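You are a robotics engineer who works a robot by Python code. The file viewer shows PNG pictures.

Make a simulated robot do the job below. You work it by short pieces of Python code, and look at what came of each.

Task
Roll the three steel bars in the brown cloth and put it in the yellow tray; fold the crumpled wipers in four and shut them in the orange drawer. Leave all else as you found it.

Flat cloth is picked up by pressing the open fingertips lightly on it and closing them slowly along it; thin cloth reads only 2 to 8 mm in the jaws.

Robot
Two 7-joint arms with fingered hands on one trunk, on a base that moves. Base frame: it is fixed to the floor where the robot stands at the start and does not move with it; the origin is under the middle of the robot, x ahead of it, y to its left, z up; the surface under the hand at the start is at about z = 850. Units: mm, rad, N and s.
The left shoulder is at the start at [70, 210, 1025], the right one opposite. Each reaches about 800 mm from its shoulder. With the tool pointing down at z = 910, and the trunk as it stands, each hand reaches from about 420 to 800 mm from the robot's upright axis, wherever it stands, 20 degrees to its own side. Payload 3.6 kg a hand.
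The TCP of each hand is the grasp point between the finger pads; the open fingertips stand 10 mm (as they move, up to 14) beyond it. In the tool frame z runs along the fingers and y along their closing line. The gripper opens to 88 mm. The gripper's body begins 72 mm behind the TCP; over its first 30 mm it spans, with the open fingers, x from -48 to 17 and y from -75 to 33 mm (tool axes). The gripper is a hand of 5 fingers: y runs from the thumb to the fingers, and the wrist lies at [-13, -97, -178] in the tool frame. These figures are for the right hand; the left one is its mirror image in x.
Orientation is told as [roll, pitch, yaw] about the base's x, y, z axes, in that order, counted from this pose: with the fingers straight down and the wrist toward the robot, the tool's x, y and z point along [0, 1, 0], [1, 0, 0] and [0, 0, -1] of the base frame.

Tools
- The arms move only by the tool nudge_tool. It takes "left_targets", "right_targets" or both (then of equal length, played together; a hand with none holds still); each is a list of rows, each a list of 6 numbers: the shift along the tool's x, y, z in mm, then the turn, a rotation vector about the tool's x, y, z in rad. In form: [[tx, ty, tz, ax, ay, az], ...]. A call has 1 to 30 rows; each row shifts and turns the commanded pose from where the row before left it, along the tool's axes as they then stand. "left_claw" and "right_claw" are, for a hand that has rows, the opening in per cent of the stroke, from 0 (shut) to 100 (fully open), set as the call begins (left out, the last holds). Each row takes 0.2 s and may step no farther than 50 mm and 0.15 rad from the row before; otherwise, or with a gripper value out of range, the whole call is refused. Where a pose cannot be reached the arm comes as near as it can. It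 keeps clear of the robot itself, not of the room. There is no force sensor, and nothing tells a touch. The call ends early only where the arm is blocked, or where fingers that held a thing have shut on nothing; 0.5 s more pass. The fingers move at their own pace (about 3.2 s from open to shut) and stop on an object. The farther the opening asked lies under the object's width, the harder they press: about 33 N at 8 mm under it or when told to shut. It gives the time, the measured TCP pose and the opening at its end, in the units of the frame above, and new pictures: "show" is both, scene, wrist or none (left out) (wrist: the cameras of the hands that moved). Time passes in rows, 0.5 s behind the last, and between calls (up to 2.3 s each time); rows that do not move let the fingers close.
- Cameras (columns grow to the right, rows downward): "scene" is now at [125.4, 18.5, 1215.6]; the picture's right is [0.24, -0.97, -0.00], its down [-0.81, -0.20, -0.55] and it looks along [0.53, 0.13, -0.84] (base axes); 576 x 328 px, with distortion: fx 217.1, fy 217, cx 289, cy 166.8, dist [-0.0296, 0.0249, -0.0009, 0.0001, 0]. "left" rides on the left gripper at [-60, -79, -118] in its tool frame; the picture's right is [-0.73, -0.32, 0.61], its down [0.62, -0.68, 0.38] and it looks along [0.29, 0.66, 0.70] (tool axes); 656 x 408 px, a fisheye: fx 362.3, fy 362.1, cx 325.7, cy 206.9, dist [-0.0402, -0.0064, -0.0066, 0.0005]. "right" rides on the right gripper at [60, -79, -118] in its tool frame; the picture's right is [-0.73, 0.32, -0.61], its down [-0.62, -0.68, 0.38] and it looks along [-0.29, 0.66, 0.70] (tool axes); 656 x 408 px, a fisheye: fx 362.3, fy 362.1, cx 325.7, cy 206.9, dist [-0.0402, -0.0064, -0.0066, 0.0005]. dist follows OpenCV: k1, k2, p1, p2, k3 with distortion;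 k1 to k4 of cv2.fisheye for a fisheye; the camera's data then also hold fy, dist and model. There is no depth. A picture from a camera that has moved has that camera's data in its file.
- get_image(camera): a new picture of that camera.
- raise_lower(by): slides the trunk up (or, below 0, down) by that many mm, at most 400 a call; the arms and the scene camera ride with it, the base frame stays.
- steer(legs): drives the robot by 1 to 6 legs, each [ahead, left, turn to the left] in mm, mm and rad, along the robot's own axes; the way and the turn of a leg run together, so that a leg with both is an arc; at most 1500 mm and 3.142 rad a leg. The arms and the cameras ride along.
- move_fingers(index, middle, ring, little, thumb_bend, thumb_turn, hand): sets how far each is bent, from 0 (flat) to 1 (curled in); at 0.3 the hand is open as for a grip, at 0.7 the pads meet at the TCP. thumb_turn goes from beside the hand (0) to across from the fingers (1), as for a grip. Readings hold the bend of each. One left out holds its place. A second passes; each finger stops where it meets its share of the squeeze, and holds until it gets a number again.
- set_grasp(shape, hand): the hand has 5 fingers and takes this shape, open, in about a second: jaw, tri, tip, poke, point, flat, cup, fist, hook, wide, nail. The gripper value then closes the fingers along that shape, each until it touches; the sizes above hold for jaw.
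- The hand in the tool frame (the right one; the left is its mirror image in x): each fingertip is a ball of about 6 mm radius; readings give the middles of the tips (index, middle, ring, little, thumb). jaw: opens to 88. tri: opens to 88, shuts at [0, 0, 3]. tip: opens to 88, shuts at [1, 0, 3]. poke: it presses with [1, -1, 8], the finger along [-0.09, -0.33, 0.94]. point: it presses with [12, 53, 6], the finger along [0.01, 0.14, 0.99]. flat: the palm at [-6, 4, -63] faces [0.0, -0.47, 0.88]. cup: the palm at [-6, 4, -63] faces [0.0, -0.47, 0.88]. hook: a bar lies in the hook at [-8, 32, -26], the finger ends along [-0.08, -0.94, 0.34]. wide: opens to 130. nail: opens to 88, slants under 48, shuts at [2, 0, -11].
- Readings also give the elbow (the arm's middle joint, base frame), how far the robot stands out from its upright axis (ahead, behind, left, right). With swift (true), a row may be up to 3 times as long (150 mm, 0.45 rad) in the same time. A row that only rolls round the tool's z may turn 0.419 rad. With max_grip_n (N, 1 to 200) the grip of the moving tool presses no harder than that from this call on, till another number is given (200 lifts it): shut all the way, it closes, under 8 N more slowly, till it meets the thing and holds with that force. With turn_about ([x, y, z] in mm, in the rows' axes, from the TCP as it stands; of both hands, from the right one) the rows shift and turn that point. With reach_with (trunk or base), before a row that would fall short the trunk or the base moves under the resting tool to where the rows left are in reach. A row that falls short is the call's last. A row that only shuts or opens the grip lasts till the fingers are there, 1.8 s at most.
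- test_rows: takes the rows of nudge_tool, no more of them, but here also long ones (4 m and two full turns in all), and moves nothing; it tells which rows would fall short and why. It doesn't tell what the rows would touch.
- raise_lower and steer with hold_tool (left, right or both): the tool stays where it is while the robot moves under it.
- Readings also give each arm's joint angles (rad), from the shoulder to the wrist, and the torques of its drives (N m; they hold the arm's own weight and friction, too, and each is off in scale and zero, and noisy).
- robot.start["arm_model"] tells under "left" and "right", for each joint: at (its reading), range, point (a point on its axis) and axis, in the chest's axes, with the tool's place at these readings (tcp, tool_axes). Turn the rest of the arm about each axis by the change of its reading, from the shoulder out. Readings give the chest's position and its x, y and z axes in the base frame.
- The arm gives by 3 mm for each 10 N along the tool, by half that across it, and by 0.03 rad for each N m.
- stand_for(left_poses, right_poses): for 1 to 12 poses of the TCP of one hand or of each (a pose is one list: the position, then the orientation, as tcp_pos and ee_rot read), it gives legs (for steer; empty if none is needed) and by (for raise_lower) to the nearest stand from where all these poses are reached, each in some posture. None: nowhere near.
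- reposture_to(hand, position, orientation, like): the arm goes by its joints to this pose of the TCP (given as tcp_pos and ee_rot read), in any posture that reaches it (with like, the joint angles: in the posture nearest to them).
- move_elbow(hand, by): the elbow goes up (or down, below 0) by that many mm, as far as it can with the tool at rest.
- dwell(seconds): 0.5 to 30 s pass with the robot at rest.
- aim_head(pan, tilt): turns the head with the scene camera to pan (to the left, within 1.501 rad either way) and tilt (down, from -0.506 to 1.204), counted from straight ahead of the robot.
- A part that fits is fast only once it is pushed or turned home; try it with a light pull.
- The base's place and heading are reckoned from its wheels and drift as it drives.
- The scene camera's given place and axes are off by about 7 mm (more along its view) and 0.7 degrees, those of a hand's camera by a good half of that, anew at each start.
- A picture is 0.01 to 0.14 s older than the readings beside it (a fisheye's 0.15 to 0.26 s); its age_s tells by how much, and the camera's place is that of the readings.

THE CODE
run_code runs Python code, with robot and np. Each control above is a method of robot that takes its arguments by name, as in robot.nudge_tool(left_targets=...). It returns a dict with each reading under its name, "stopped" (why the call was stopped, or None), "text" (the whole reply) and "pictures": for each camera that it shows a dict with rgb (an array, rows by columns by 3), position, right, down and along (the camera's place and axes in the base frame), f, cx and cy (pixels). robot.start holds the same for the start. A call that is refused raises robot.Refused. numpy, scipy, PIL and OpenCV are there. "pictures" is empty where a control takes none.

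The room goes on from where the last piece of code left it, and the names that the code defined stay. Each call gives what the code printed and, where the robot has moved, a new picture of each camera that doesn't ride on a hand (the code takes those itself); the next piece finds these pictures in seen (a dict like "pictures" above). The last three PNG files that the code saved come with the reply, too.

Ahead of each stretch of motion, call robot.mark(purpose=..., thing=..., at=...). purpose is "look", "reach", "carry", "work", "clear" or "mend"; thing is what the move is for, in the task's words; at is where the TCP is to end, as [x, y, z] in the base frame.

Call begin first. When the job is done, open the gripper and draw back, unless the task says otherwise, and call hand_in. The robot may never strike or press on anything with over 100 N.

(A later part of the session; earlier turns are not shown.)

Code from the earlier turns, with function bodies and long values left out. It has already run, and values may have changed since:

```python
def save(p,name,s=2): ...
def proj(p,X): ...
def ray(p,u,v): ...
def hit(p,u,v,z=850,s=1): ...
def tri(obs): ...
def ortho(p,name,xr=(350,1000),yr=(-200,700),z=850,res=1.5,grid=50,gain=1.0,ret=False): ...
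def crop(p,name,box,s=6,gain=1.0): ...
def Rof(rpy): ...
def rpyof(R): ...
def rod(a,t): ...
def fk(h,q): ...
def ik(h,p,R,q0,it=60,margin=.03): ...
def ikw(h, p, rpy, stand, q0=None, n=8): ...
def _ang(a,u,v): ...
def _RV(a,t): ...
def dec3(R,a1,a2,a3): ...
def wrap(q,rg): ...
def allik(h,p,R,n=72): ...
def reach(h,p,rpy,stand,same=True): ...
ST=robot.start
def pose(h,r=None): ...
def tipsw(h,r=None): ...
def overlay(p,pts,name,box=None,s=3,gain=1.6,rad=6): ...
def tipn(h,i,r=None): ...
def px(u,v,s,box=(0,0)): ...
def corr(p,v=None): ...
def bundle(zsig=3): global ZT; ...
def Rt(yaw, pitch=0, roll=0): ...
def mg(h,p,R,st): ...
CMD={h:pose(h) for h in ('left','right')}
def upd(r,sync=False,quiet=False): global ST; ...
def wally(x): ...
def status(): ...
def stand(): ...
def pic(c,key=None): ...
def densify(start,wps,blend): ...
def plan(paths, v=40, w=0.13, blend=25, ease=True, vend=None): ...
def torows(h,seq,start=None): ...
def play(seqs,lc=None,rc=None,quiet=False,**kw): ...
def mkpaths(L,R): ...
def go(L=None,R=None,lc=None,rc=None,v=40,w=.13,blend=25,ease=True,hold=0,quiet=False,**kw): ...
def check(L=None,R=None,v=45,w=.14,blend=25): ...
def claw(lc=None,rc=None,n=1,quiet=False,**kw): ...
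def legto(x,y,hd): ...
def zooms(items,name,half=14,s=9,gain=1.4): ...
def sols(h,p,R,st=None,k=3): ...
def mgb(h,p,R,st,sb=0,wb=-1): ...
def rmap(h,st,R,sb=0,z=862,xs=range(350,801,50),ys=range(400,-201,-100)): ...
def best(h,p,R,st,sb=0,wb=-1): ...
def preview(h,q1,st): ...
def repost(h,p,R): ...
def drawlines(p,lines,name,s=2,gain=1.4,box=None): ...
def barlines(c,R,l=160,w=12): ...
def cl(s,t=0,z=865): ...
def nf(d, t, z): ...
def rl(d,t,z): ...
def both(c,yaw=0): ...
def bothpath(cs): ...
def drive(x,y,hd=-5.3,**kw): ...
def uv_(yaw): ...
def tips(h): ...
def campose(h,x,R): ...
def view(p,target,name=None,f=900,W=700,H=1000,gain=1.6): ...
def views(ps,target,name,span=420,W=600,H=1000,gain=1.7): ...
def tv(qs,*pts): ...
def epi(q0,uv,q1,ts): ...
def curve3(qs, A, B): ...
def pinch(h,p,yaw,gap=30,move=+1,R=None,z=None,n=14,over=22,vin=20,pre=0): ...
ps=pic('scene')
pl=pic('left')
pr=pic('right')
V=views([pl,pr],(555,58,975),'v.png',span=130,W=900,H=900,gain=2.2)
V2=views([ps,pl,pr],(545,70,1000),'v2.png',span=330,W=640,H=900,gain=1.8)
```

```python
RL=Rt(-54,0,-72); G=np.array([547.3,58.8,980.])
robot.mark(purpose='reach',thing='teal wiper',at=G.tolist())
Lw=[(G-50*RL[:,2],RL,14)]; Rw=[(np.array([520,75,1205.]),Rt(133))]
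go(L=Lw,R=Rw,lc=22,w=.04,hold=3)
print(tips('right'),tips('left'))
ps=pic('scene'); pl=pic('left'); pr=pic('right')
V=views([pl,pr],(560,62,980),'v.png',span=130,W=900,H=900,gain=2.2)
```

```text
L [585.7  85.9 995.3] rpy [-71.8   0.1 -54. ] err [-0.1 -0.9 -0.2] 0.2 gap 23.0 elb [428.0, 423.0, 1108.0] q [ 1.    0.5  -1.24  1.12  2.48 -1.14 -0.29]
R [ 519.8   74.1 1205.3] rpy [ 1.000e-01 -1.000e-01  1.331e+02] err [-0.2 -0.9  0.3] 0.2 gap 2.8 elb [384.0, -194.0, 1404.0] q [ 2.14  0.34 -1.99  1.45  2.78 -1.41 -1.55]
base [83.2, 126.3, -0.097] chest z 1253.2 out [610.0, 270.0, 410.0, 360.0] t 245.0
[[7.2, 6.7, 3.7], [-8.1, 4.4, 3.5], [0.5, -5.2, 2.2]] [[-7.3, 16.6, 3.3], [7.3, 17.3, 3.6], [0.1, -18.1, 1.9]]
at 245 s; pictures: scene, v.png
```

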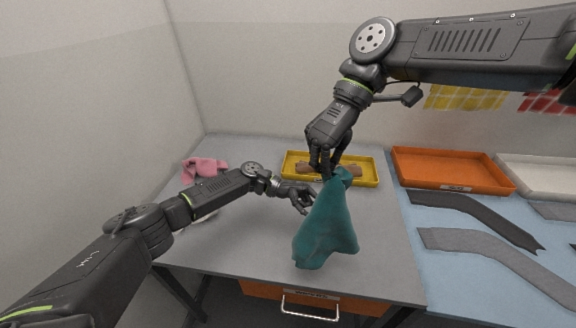

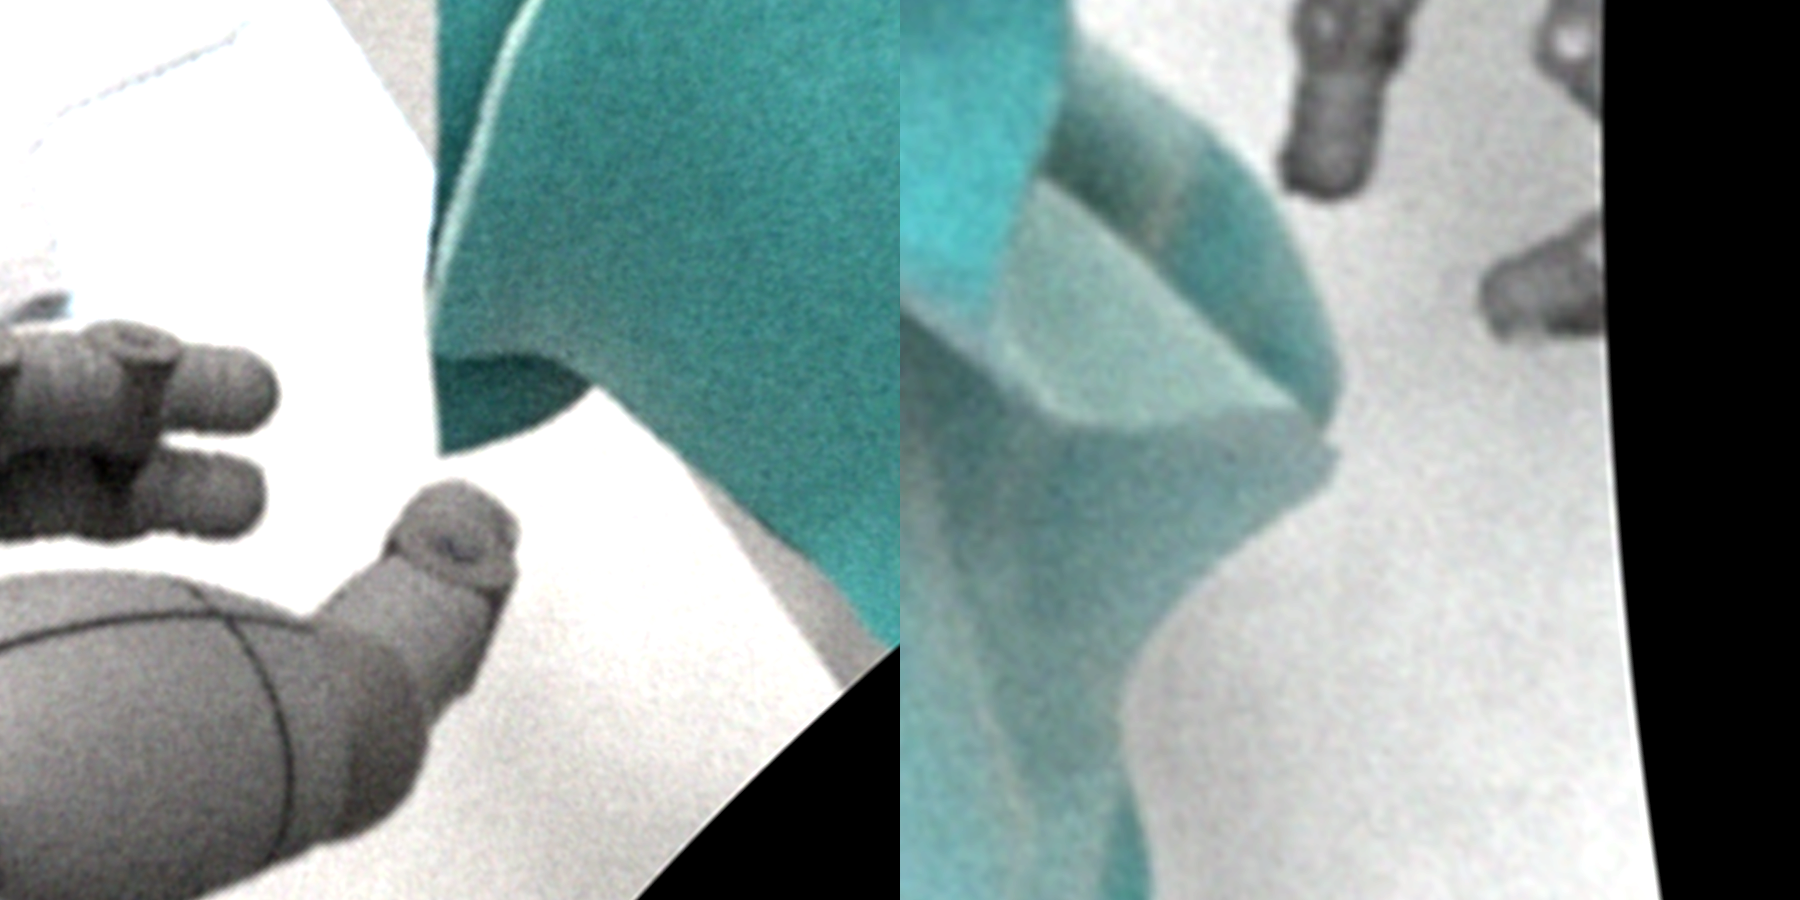

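```python
for a in [(441,456),(432,357)]:
    for b in [(1330,482),(1339,452),(1322,432),(1341,385)]:
        print(a,b,tv(V,a,b))
print('BC',curve3(V,[(441,456),(520,432),(592,388)],[(1330,482),(1280,515),(1200,575),(1150,635),(1122,720)]))
print('thumb',tv(V,(455,535),(1330,160)),'index',tv(V,(235,390),(1518,293)))
print(tipsw('left').round(1))
for q in V: print([proj(q,t[None])[0].round() for t in tipsw('left')[[0,1,4]]])
```

```text
(441, 456) (1330, 482) (array([558. ,  58.6, 976.1]), [2.0, 2.0])
(441, 456) (1339, 452) (array([559.8,  62. , 978.9]), [1.4, 1.4])
(441, 456) (1322, 432) (array([559.5,  64.7, 980.7]), [2.7, 2.7])
(441, 456) (1341, 385) (array([562.7,  69.8, 985. ]), [1.5, 1.5])
(432, 357) (1330, 482) (array([557.4,  54.9, 991.1]), [2.5, 2.5])
(432, 357) (1339, 452) (array([559.2,  58.2, 993.5]), [1.9, 1.9])
(432, 357) (1322, 432) (array([558.9,  60.8, 995. ]), [3.1, 3.1])
(432, 357) (1341, 385) (array([562. ,  65.8, 998.6]), [1.9, 1.9])
BC [[5.580e+02 5.860e+01 9.761e+02 2.000e+00]
 [5.466e+02 5.650e+01 9.761e+02 1.000e-01]
 [5.311e+02 4.990e+01 9.764e+02 0.000e+00]]
thumb (array([571.2,  98.7, 995.9]), [2.2, 2.2]) index (array([ 589.2,   70. , 1002.3]), [2.2, 2.2])
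[[ 591.1   69.3 1001.2]
 [ 594.9   71.3  987.2]
 [ 622.5  120.6  990.7]
 [ 629.5  126.7  982.4]
 [ 573.6   99.5  994.6]]
[array([238., 398.]), array([222., 502.]), array([457., 552.])]
[array([648., 295.]), array([661., 305.]), array([459., 154.])]
at 245 s; pictures: none, as the robot has not moved
```

```python
G=np.array([547.5,57,987.])-3*RL[:,2]
robot.mark(purpose='reach',thing='teal wiper',at=G.round(1).tolist())
go(L=[(G-22*RL[:,2]+[0,0,-16],RL,12),(G+[0,0,-10],RL,8),(G,RL,4)],blend=6,quiet=True)
pl0=pic('left'); pr0=pic('right')
claw(lc=0,max_grip_n=6,n=4,quiet=True)
print(ST['left_finger_gap'],tips('left'))
pl=pic('left'); pr=pic('right')
V=views([pl0,pr0],(550,58,985),'v0.png',span=130,W=800,H=800,gain=2.2)
V=views([pl,pr],(550,58,985),'v.png',span=130,W=800,H=800,gain=2.2)
```

```text
0.0 [[-9.4, -0.2, 3.2], [8.9, 0.2, 4.1], [0.7, -6.9, 3.2]]
at 251 s; pictures: scene, v0.png, v.png
```

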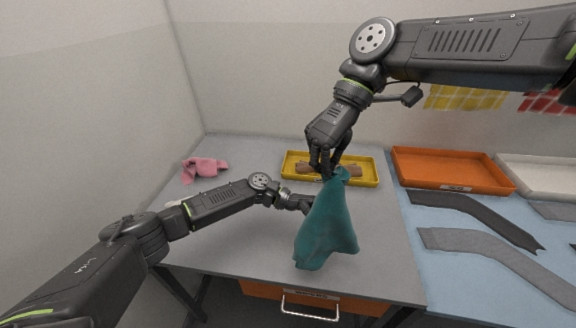

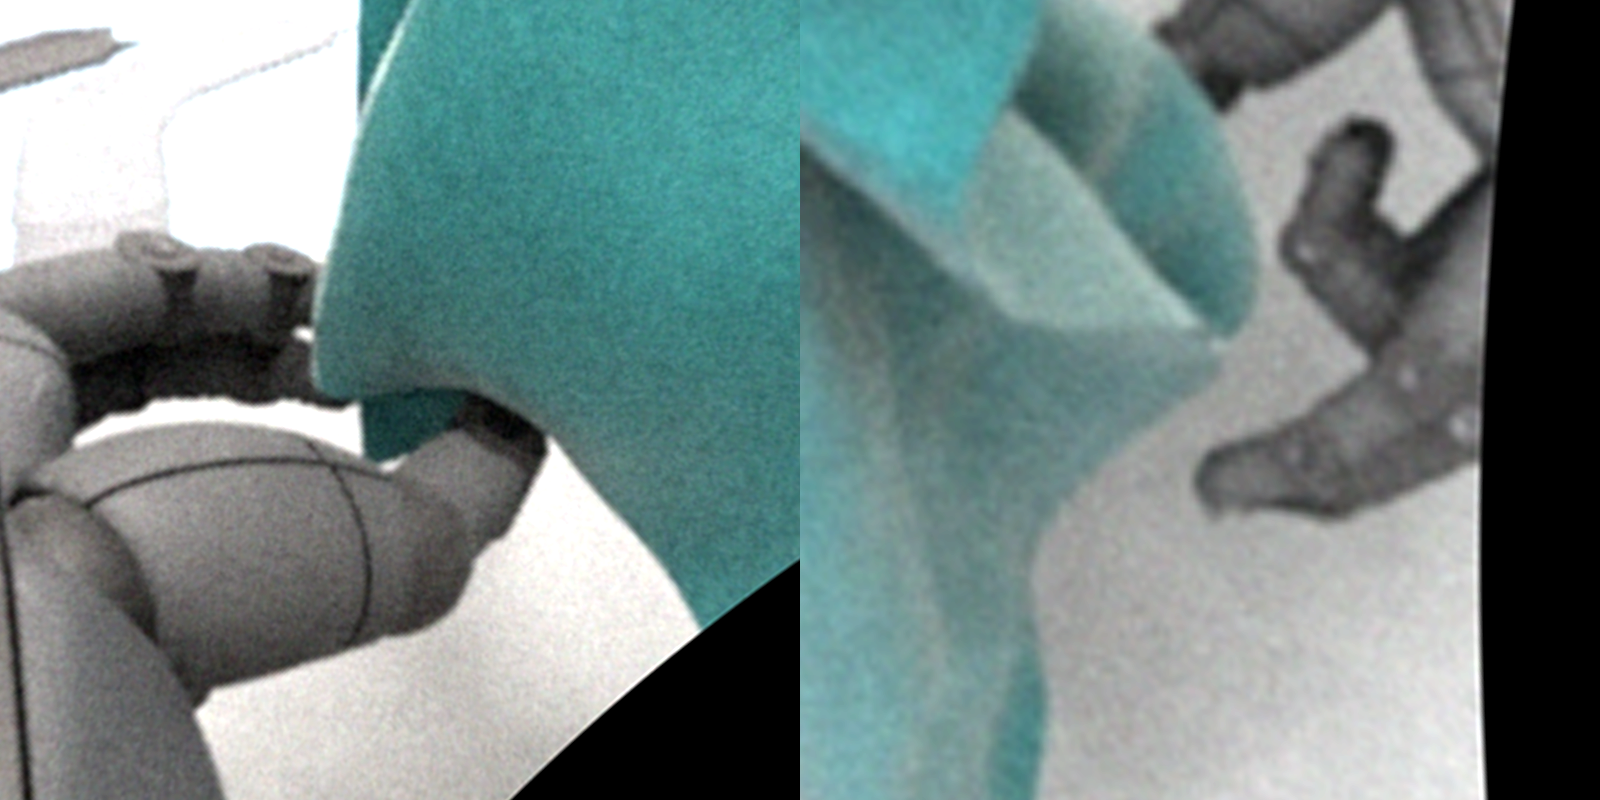

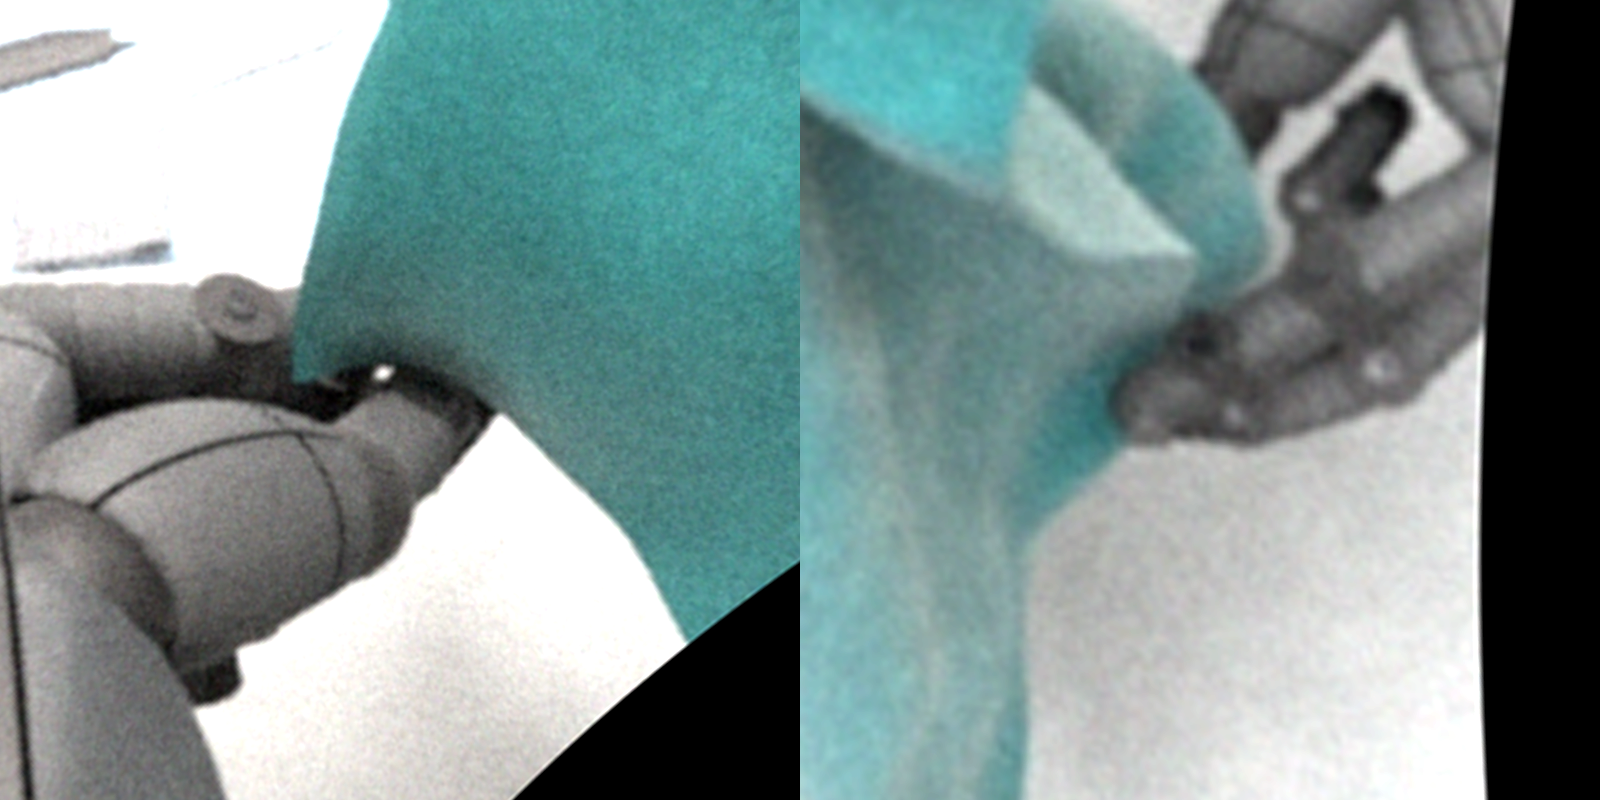

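```python
s=stand()
print(robot.start['arm_model']['right'])
def mg2(h,p,R,s): return (round(float(mgb(h,p,R,s,0,-1)),2),round(float(mgb(h,p,R,s,0,1)),2))
for p in [(560,60,985),(600,160,985),(620,-40,985)]:
  for rl in (50,70,90):
    print(p,rl,[(yw,mg2('right',p,Rt(yw,0,rl),s)) for yw in (0,-30,-50,-70,-90,-110,-130)])
for p in [(560,100,1215),(600,220,1215),(600,320,1215)]:
    print('L',p,[(yw,mg2('left',p,Rt(yw),s)) for yw in (0,20,40,60,80)])
    print('L pitch',p,[(pt,mg2('left',p,Rt(-20,pt),s)) for pt in (-45,-30,-15,20,45)])
```

```text
{'at': [2.21116, 0.82013, -1.99386, 1.92335, -1.73154, 1.17181, -2.00503], 'range': [[-1.15192, 2.96706], [-0.40143, 2.56563], [-2.56563, 2.56563], [0.03491, 2.51327], [-2.86234, 2.86234], [-1.41372, 1.41372], [-3.00197, 3.00197]], 'point': [[67.6, -142.8, 0.3], [67.6, -210.7, 0.2], [117.8, -278.0, 37.8], [257.8, -416.9, 127.6], [331.2, -352.7, 132.6], [438.7, -187.1, 117.9], [472.0, -187.1, 74.1]], 'axis': [[0.0, -1.0, -0.0004], [0.5994, 0.0003, -0.8005], [0.546, -0.7314, 0.4086], [-0.3063, 0.2797, 0.9099], [0.5433, 0.8363, -0.0742], [-0.7226, 0.4208, -0.5484], [0.6049, 0.001, -0.7963]], 'slides': [False, False, False, False, False, False, False], 'tcp': [536.3, -174.3, -59.5], 'tool_axes': [[-0.0005, 1.0, 0.0009], [1.0, 0.0005, 0.0039], [0.0039, 0.0009, -1.0]]}
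(560, 60, 985) 50 [(0, (0.51, 0.51)), (-30, (0.29, -1.0)), (-50, (0.18, 0.18)), (-70, (-1.0, -1.0)), (-90, (-1.0, -1.0)), (-110, (-1.0, -1.0)), (-130, (-1.0, -1.0))]
(560, 60, 985) 70 [(0, (0.63, 0.63)), (-30, (0.4, 0.22)), (-50, (0.39, 0.36)), (-70, (0.29, 0.29)), (-90, (-1.0, -1.0)), (-110, (-1.0, -1.0)), (-130, (-1.0, -1.0))]
(560, 60, 985) 90 [(0, (0.8, 0.8)), (-30, (0.56, 0.56)), (-50, (0.41, 0.55)), (-70, (0.11, 0.43)), (-90, (-1.0, -1.0)), (-110, (-1.0, -1.0)), (-130, (-1.0, -1.0))]
(600, 160, 985) 50 [(0, (0.73, 0.34)), (-30, (0.28, -1.0)), (-50, (0.02, 0.02)), (-70, (-1.0, -1.0)), (-90, (-1.0, -1.0)), (-110, (-1.0, -1.0)), (-130, (-1.0, -1.0))]
(600, 160, 985) 70 [(0, (0.82, 0.67)), (-30, (0.64, 0.1)), (-50, (0.4, 0.4)), (-70, (-1.0, -1.0)), (-90, (-1.0, -1.0)), (-110, (-1.0, -1.0)), (-130, (-1.0, -1.0))]
(600, 160, 985) 90 [(0, (0.91, 0.91)), (-30, (0.49, 0.71)), (-50, (0.16, 0.52)), (-70, (-1.0, 0.03)), (-90, (-1.0, -1.0)), (-110, (-1.0, -1.0)), (-130, (-1.0, -1.0))]
(620, -40, 985) 50 [(0, (0.8, 0.61)), (-30, (0.52, 0.09)), (-50, (0.28, -1.0)), (-70, (0.14, 0.14)), (-90, (-1.0, -1.0)), (-110, (-1.0, -1.0)), (-130, (-1.0, -1.0))]
(620, -40, 985) 70 [(0, (0.84, 0.74)), (-30, (0.6, 0.42)), (-50, (0.5, 0.14)), (-70, (0.47, 0.47)), (-90, (0.11, 0.11)), (-110, (-1.0, -1.0)), (-130, (-1.0, -1.0))]
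(620, -40, 985) 90 [(0, (0.63, 0.77)), (-30, (0.76, 0.76)), (-50, (0.57, 0.66)), (-70, (0.27, 0.6)), (-90, (0.06, 0.34)), (-110, (-1.0, -1.0)), (-130, (-1.0, -1.0))]
L (560, 100, 1215) [(0, (0.38, 0.38)), (20, (0.29, 0.29)), (40, (0.14, 0.14)), (60, (-1.0, -1.0)), (80, (-1.0, -1.0))]
L pitch (560, 100, 1215) [(-45, (-1.0, -1.0)), (-30, (0.23, 0.23)), (-15, (0.39, 0.39)), (20, (0.28, 0.28)), (45, (0.07, 0.07))]
L (600, 220, 1215) [(0, (0.31, 0.31)), (20, (0.23, 0.23)), (40, (0.14, 0.14)), (60, (0.03, 0.03)), (80, (-1.0, -1.0))]
L pitch (600, 220, 1215) [(-45, (-1.0, -1.0)), (-30, (0.15, 0.15)), (-15, (0.31, 0.31)), (20, (0.26, 0.26)), (45, (0.05, 0.05))]
L (600, 320, 1215) [(0, (0.22, 0.22)), (20, (0.15, 0.15)), (40, (0.07, 0.07)), (60, (0.01, 0.01)), (80, (-1.0, -1.0))]
L pitch (600, 320, 1215) [(-45, (-1.0, -1.0)), (-30, (0.09, 0.09)), (-15, (0.23, 0.23)), (20, (0.26, 0.26)), (45, (0.08, 0.08))]
at 251 s; pictures: none, as the robot has not moved
```

```python
robot.mark(purpose='work',thing='teal wiper',at=[595,130,1150])
Lw=[(np.array([605,72,1005.]),Rt(-50,0,-60),16),(np.array([610,115,1080.]),Rt(-42,0,-30),22),(np.array([595,130,1150.]),Rt(-35,0,-5),22)]
Rw=[(np.array([525,-45,1150.]),Rt(120),25),(np.array([535,-70,1110.]),Rt(112),22),(np.array([540,-50,1070.]),Rt(105),22)]
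check(L=Lw,R=Rw)
go(L=Lw,R=Rw,blend=40)
print(tips('left'),tips('right'))
ps=pic('scene'); pl=pic('left'); pr=pic('right')
V=views([ps],(570,40,1020),'v.png',span=440,W=1000,H=1000,gain=1.5); save(pl,'l.png',2); save(pr,'r.png',2)
```

```text
every row is in reach
left fingertips at the last pose, as now bent (base frame): [[589.0, 122.0, 1147.0], [599.0, 135.0, 1145.0], [605.0, 153.0, 1202.0], [611.0, 162.0, 1206.0], [589.0, 134.0, 1147.0]]
right fingertips at the last pose, as now bent (base frame): [[531.0, -47.0, 1067.0], [546.0, -44.0, 1067.0], [562.0, -49.0, 1125.0], [571.0, -47.0, 1129.0], [540.0, -56.0, 1068.0]]
L [ 594.9  129.4 1149.8] rpy [ -5.2   0.  -34.8] err [-0.1 -0.6 -0.2] 0.3 gap 0.0 elb [430.0, 485.0, 1317.0] q [ 1.84  0.73 -1.65  1.97  1.38 -1.06  0.86]
R [ 539.2  -50.9 1069.7] rpy [1.000e-01 1.000e-01 1.051e+02] err [-0.8 -0.9 -0.3] 0.2 gap 2.8 elb [344.0, -309.0, 1319.0] q [ 1.9   0.77 -2.05  1.69  2.43 -1.08 -1.35]
base [83.2, 126.3, -0.097] chest z 1253.6 out [570.0, 270.0, 460.0, 480.0] t 255.1
[[-9.4, -0.2, 3.2], [8.1, -0.8, 4.3], [0.7, -6.9, 3.2]] [[7.2, 6.7, 3.7], [-8.1, 4.4, 3.5], [0.4, -5.0, 2.7]]
at 255 s; pictures: scene, v.png, l.png, r.png
```

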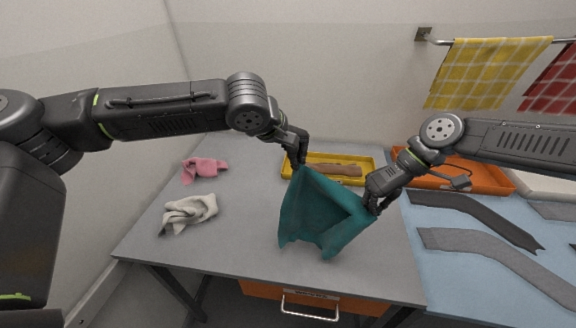

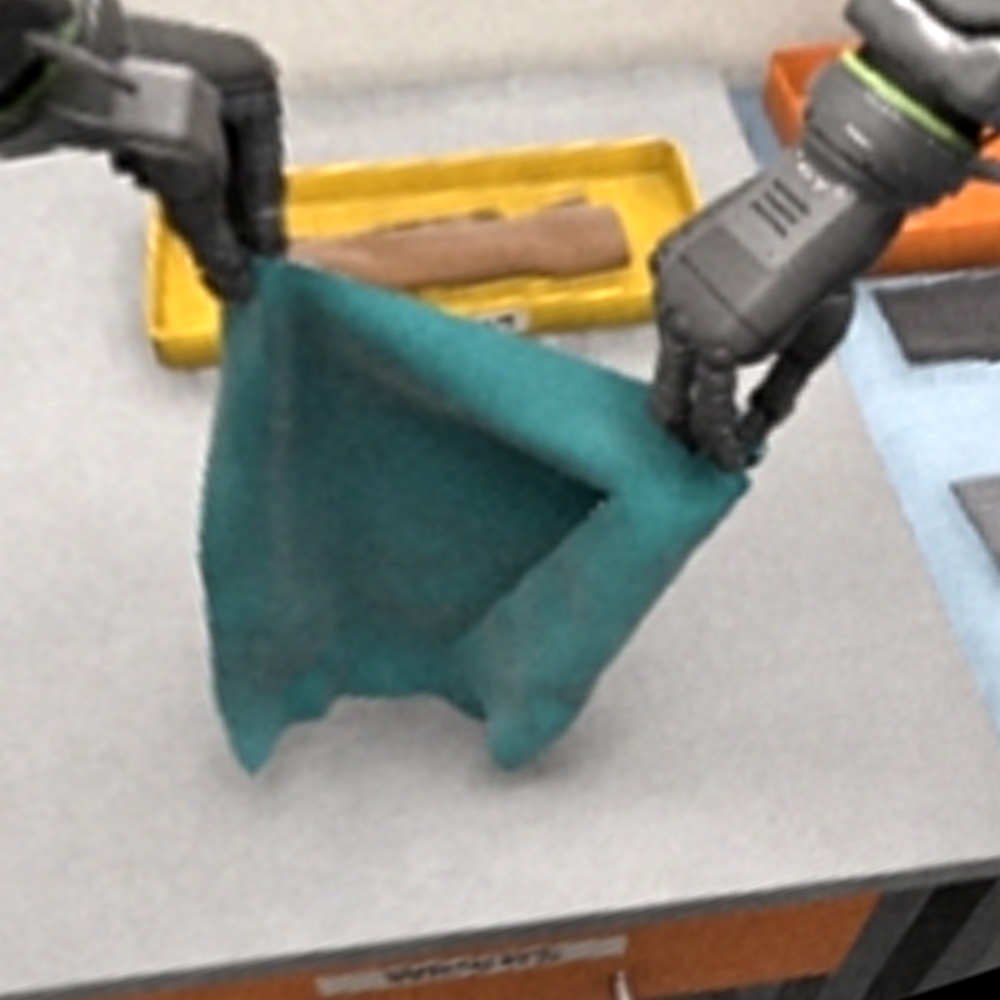

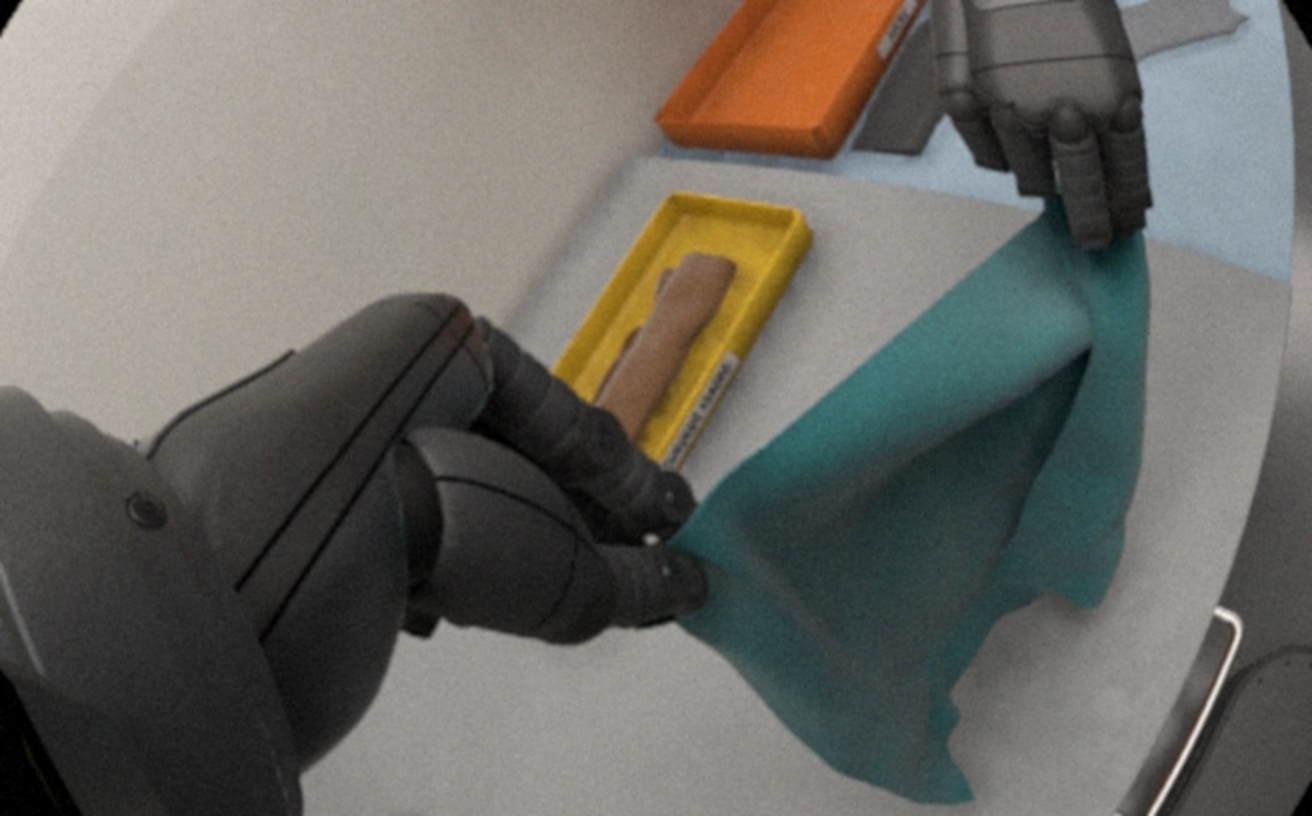

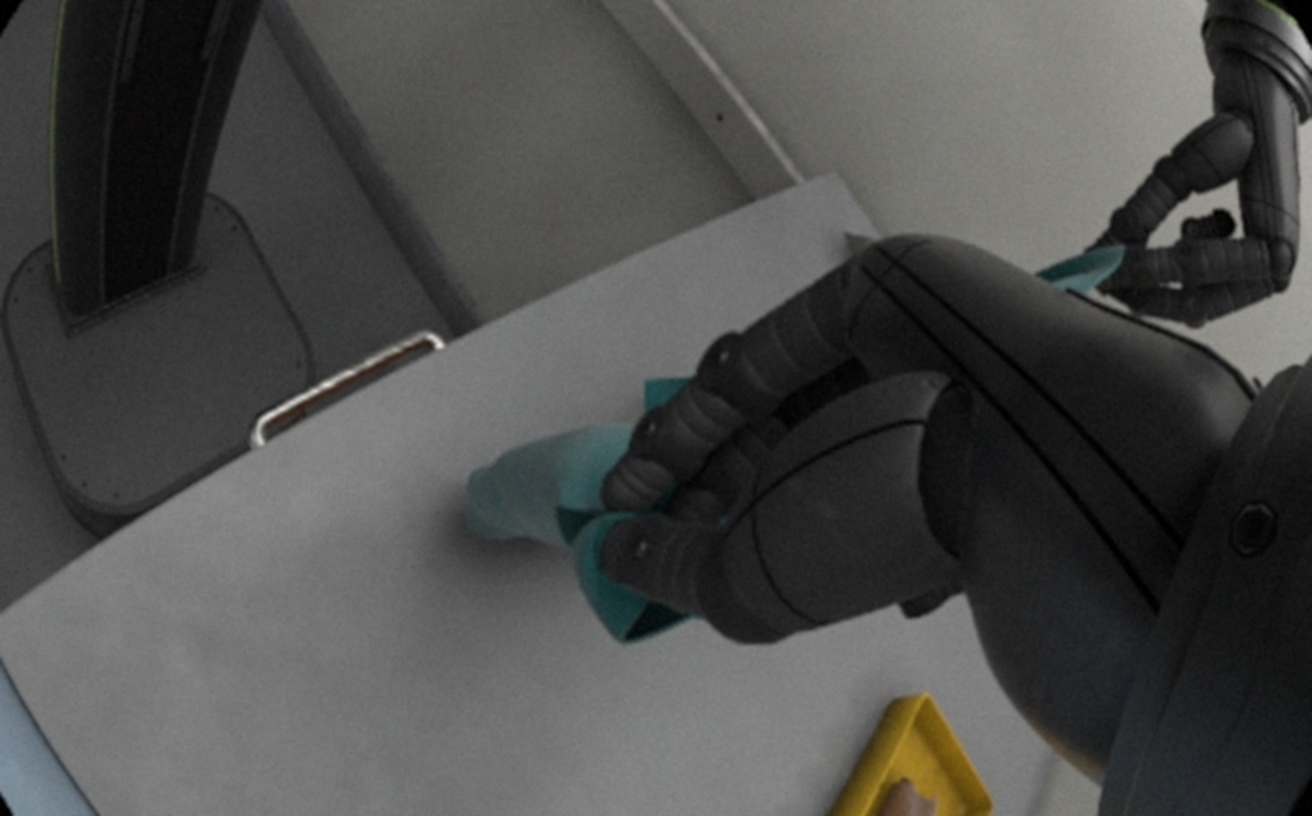

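```python
robot.mark(purpose='work',thing='teal wiper',at=[580,110,1225])
go(L=[(np.array([580,110,1228.]),Rt(-15,0,10),20)],R=[(np.array([555,-5,1065.]),Rt(95),20)],quiet=True)
x,R=CMD['right']
Rw=[(x+[0,-2,2],R,1.2),(np.array([550,-60,1060.]),Rt(70,0,15),25),(np.array([545,-70,1000.]),Rt(15,0,65),25)]
check(R=Rw)
go(R=Rw,rc=30,blend=30,hold=3)
print(tips('left'))
ps=pic('scene'); pl=pic('left'); pr=pic('right')
V=views([ps,pl,pr],(580,100,1020),'v.png',span=400,W=640,H=950,gain=1.7)
```

```text
every row is in reach
right fingertips at the last pose, as now bent (base frame): [[549.0, -64.0, 1005.0], [549.0, -70.0, 992.0], [556.0, -129.0, 1004.0], [557.0, -136.0, 997.0], [539.0, -70.0, 1000.0]]
L [ 579.6  109.  1227.4] rpy [ 10.3   0.  -15. ] err [-0.4 -1.  -0.6] 0.3 gap 0.0 elb [408.0, 399.0, 1441.0] q [ 2.29  0.41 -1.89  1.89  1.52 -1.31  1.24]
R [ 544.3  -70.8 1000. ] rpy [64.8  0.  15.1] err [-0.7 -0.8  0. ] 0.2 gap 29.7 elb [241.0, -369.0, 1167.0] q [ 0.96  1.12 -1.38  1.72  2.67 -0.58 -0.34]
base [83.2, 126.3, -0.097] chest z 1254.4 out [540.0, 270.0, 370.0, 540.0] t 264.0
[[-9.4, -0.2, 3.2], [8.1, -0.8, 4.3], [1.0, -5.7, 2.6]]
at 265 s; pictures: scene, v.png
```

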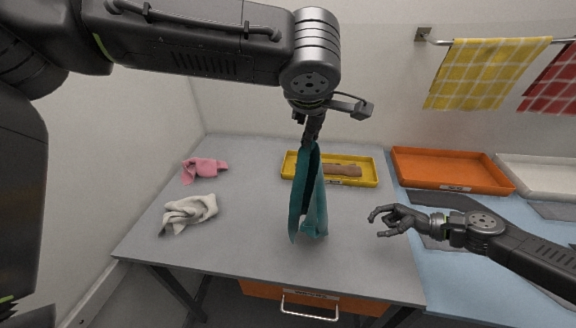

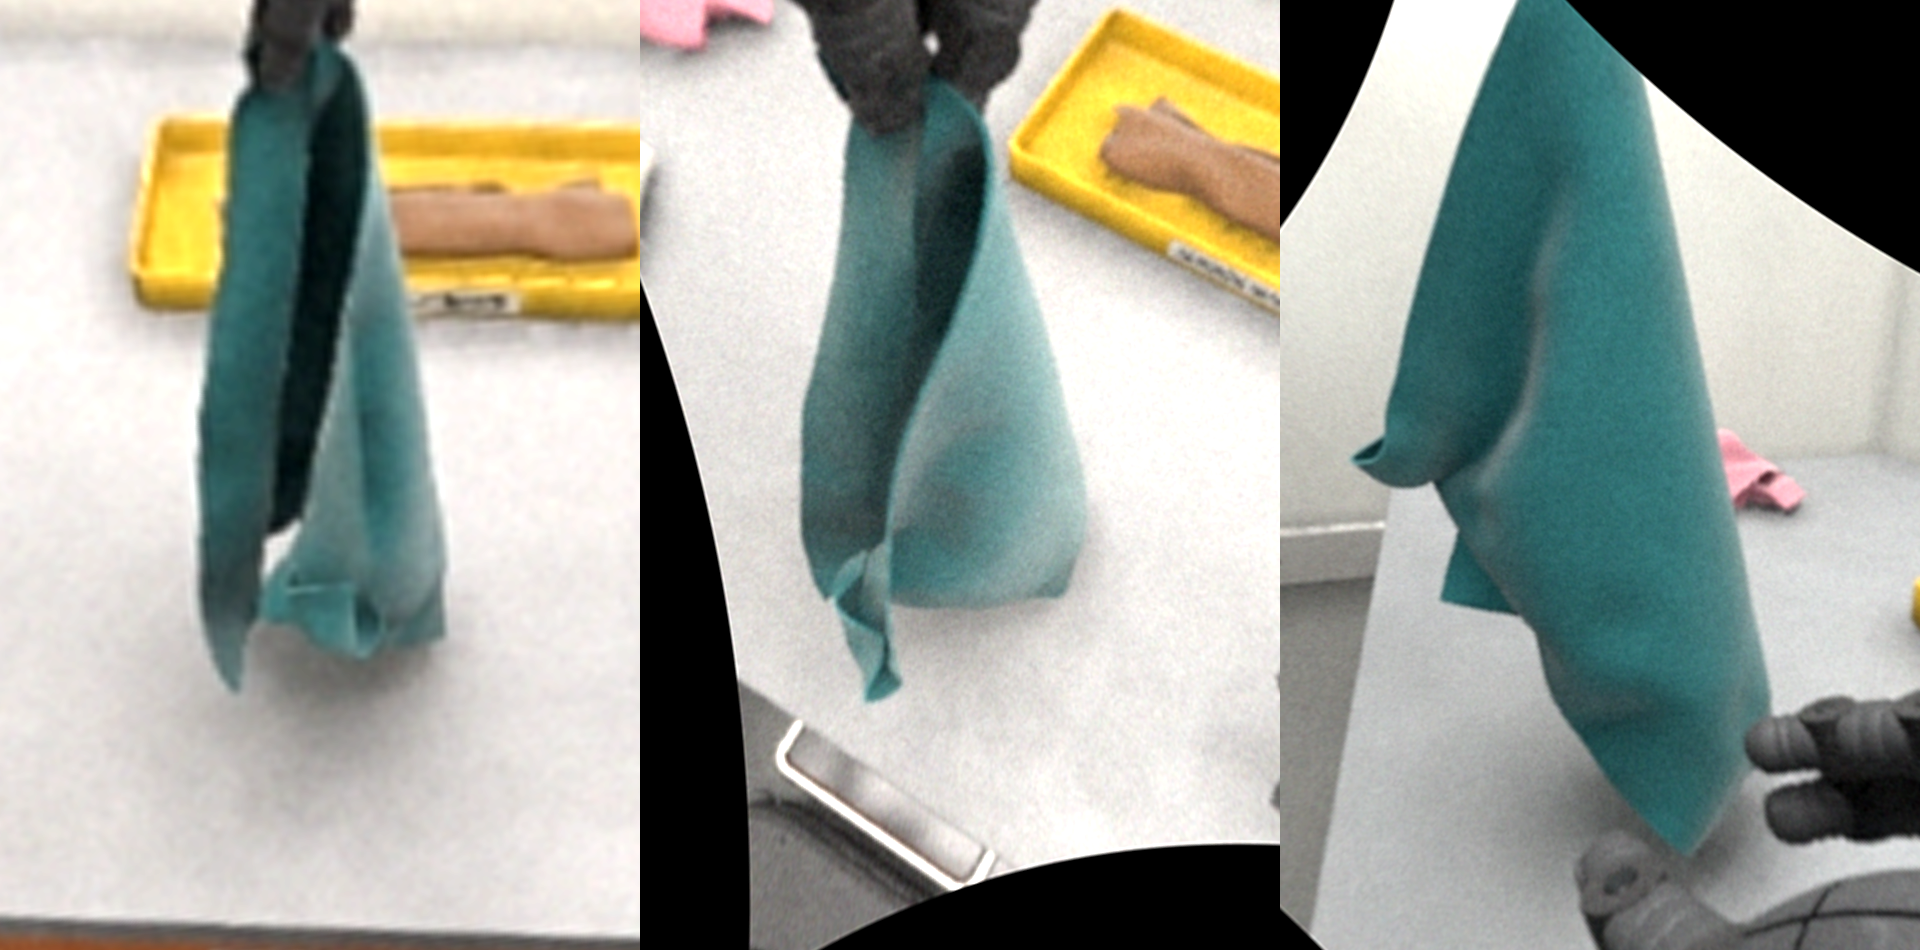

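```python
ps=pic('scene'); pl=pic('left'); pr=pic('right')
V=views([ps,pl,pr],(580,100,1020),None or 'v0.png',span=400,W=640,H=950,gain=1.7)
print(tv(V,(360,655),(875,700),(1353,462)))
print('left corner',tv(V,(238,692),(1442,603)),'lowest',tv(V,(443,635),(1063,597),(1688,857)))
c=tv(V,(360,655),(875,700),(1353,462))[0]
V=views([ps,pl,pr],c+[15,5,5],'v.png',span=130,W=640,H=800,gain=2.0)
```

```text
(array([ 483. ,   88.6, 1035.8]), [2.7, 2.8, 1.0])
left corner (array([515.5, 138.9, 953.6]), [0.6, 0.6]) lowest (array([589.5,  35.9, 876. ]), [1.8, 4.0, 5.5])
at 266 s; pictures: v0.png, v.png
```

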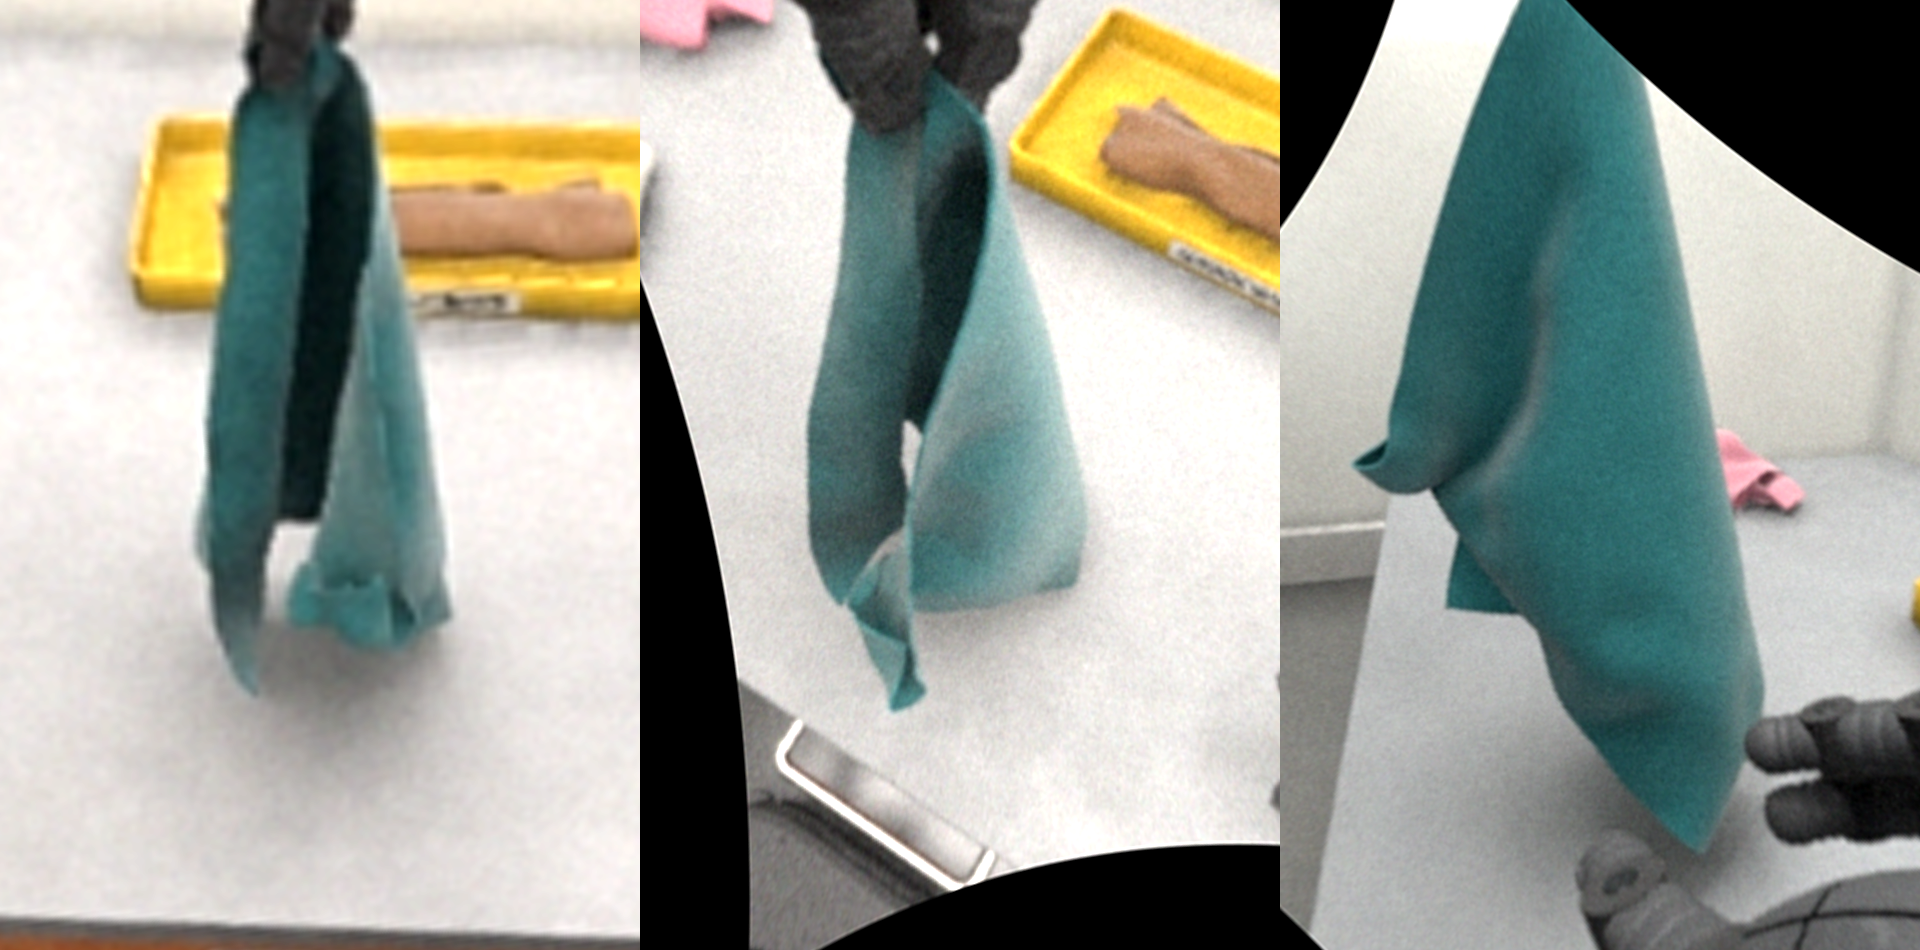

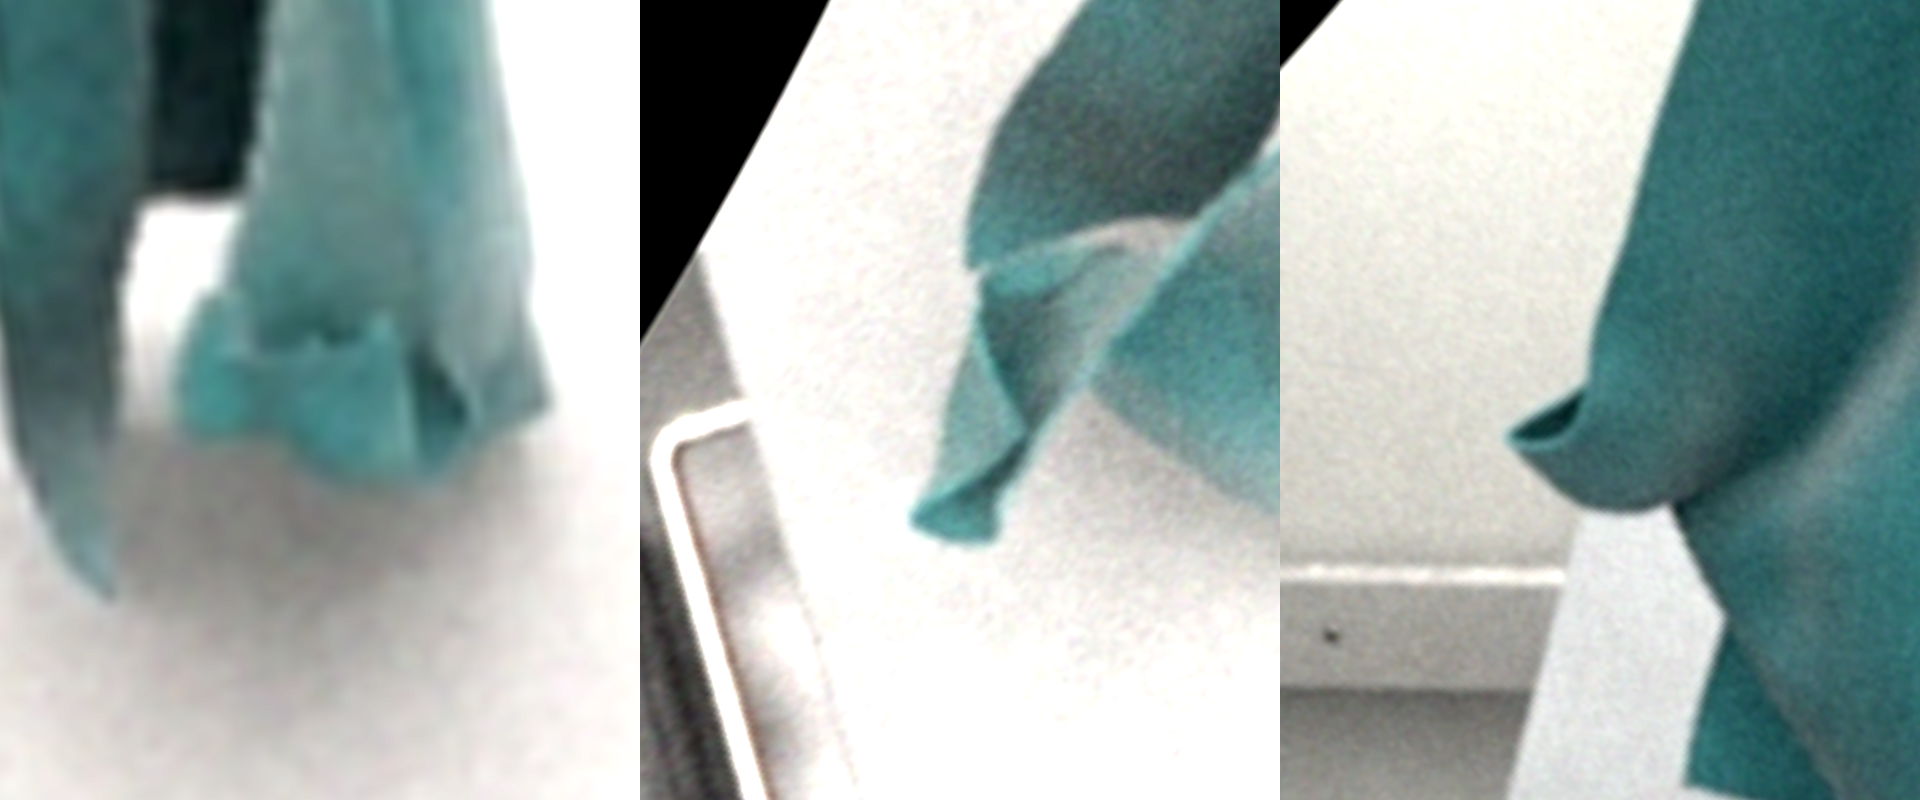

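```python
ps=pic('scene'); pl=pic('left'); pr=pic('right')
V=views([ps,pl,pr],c+[15,5,5],'v.png',span=100,W=660,H=800,gain=2.0)
print(ps['position'],pl['position'],pr['position'])
V4=views([ps,pl],(580,110,1200),'v4.png',span=140,W=800,H=800,gain=2.0)
```

```text
[ 220.75511162  121.22009439 1467.72381467] [ 479.72172953   49.21857262 1337.63964623] [ 488.50242354 -164.26437014 1099.1916196 ]
at 266 s; pictures: v.png, v4.png
```

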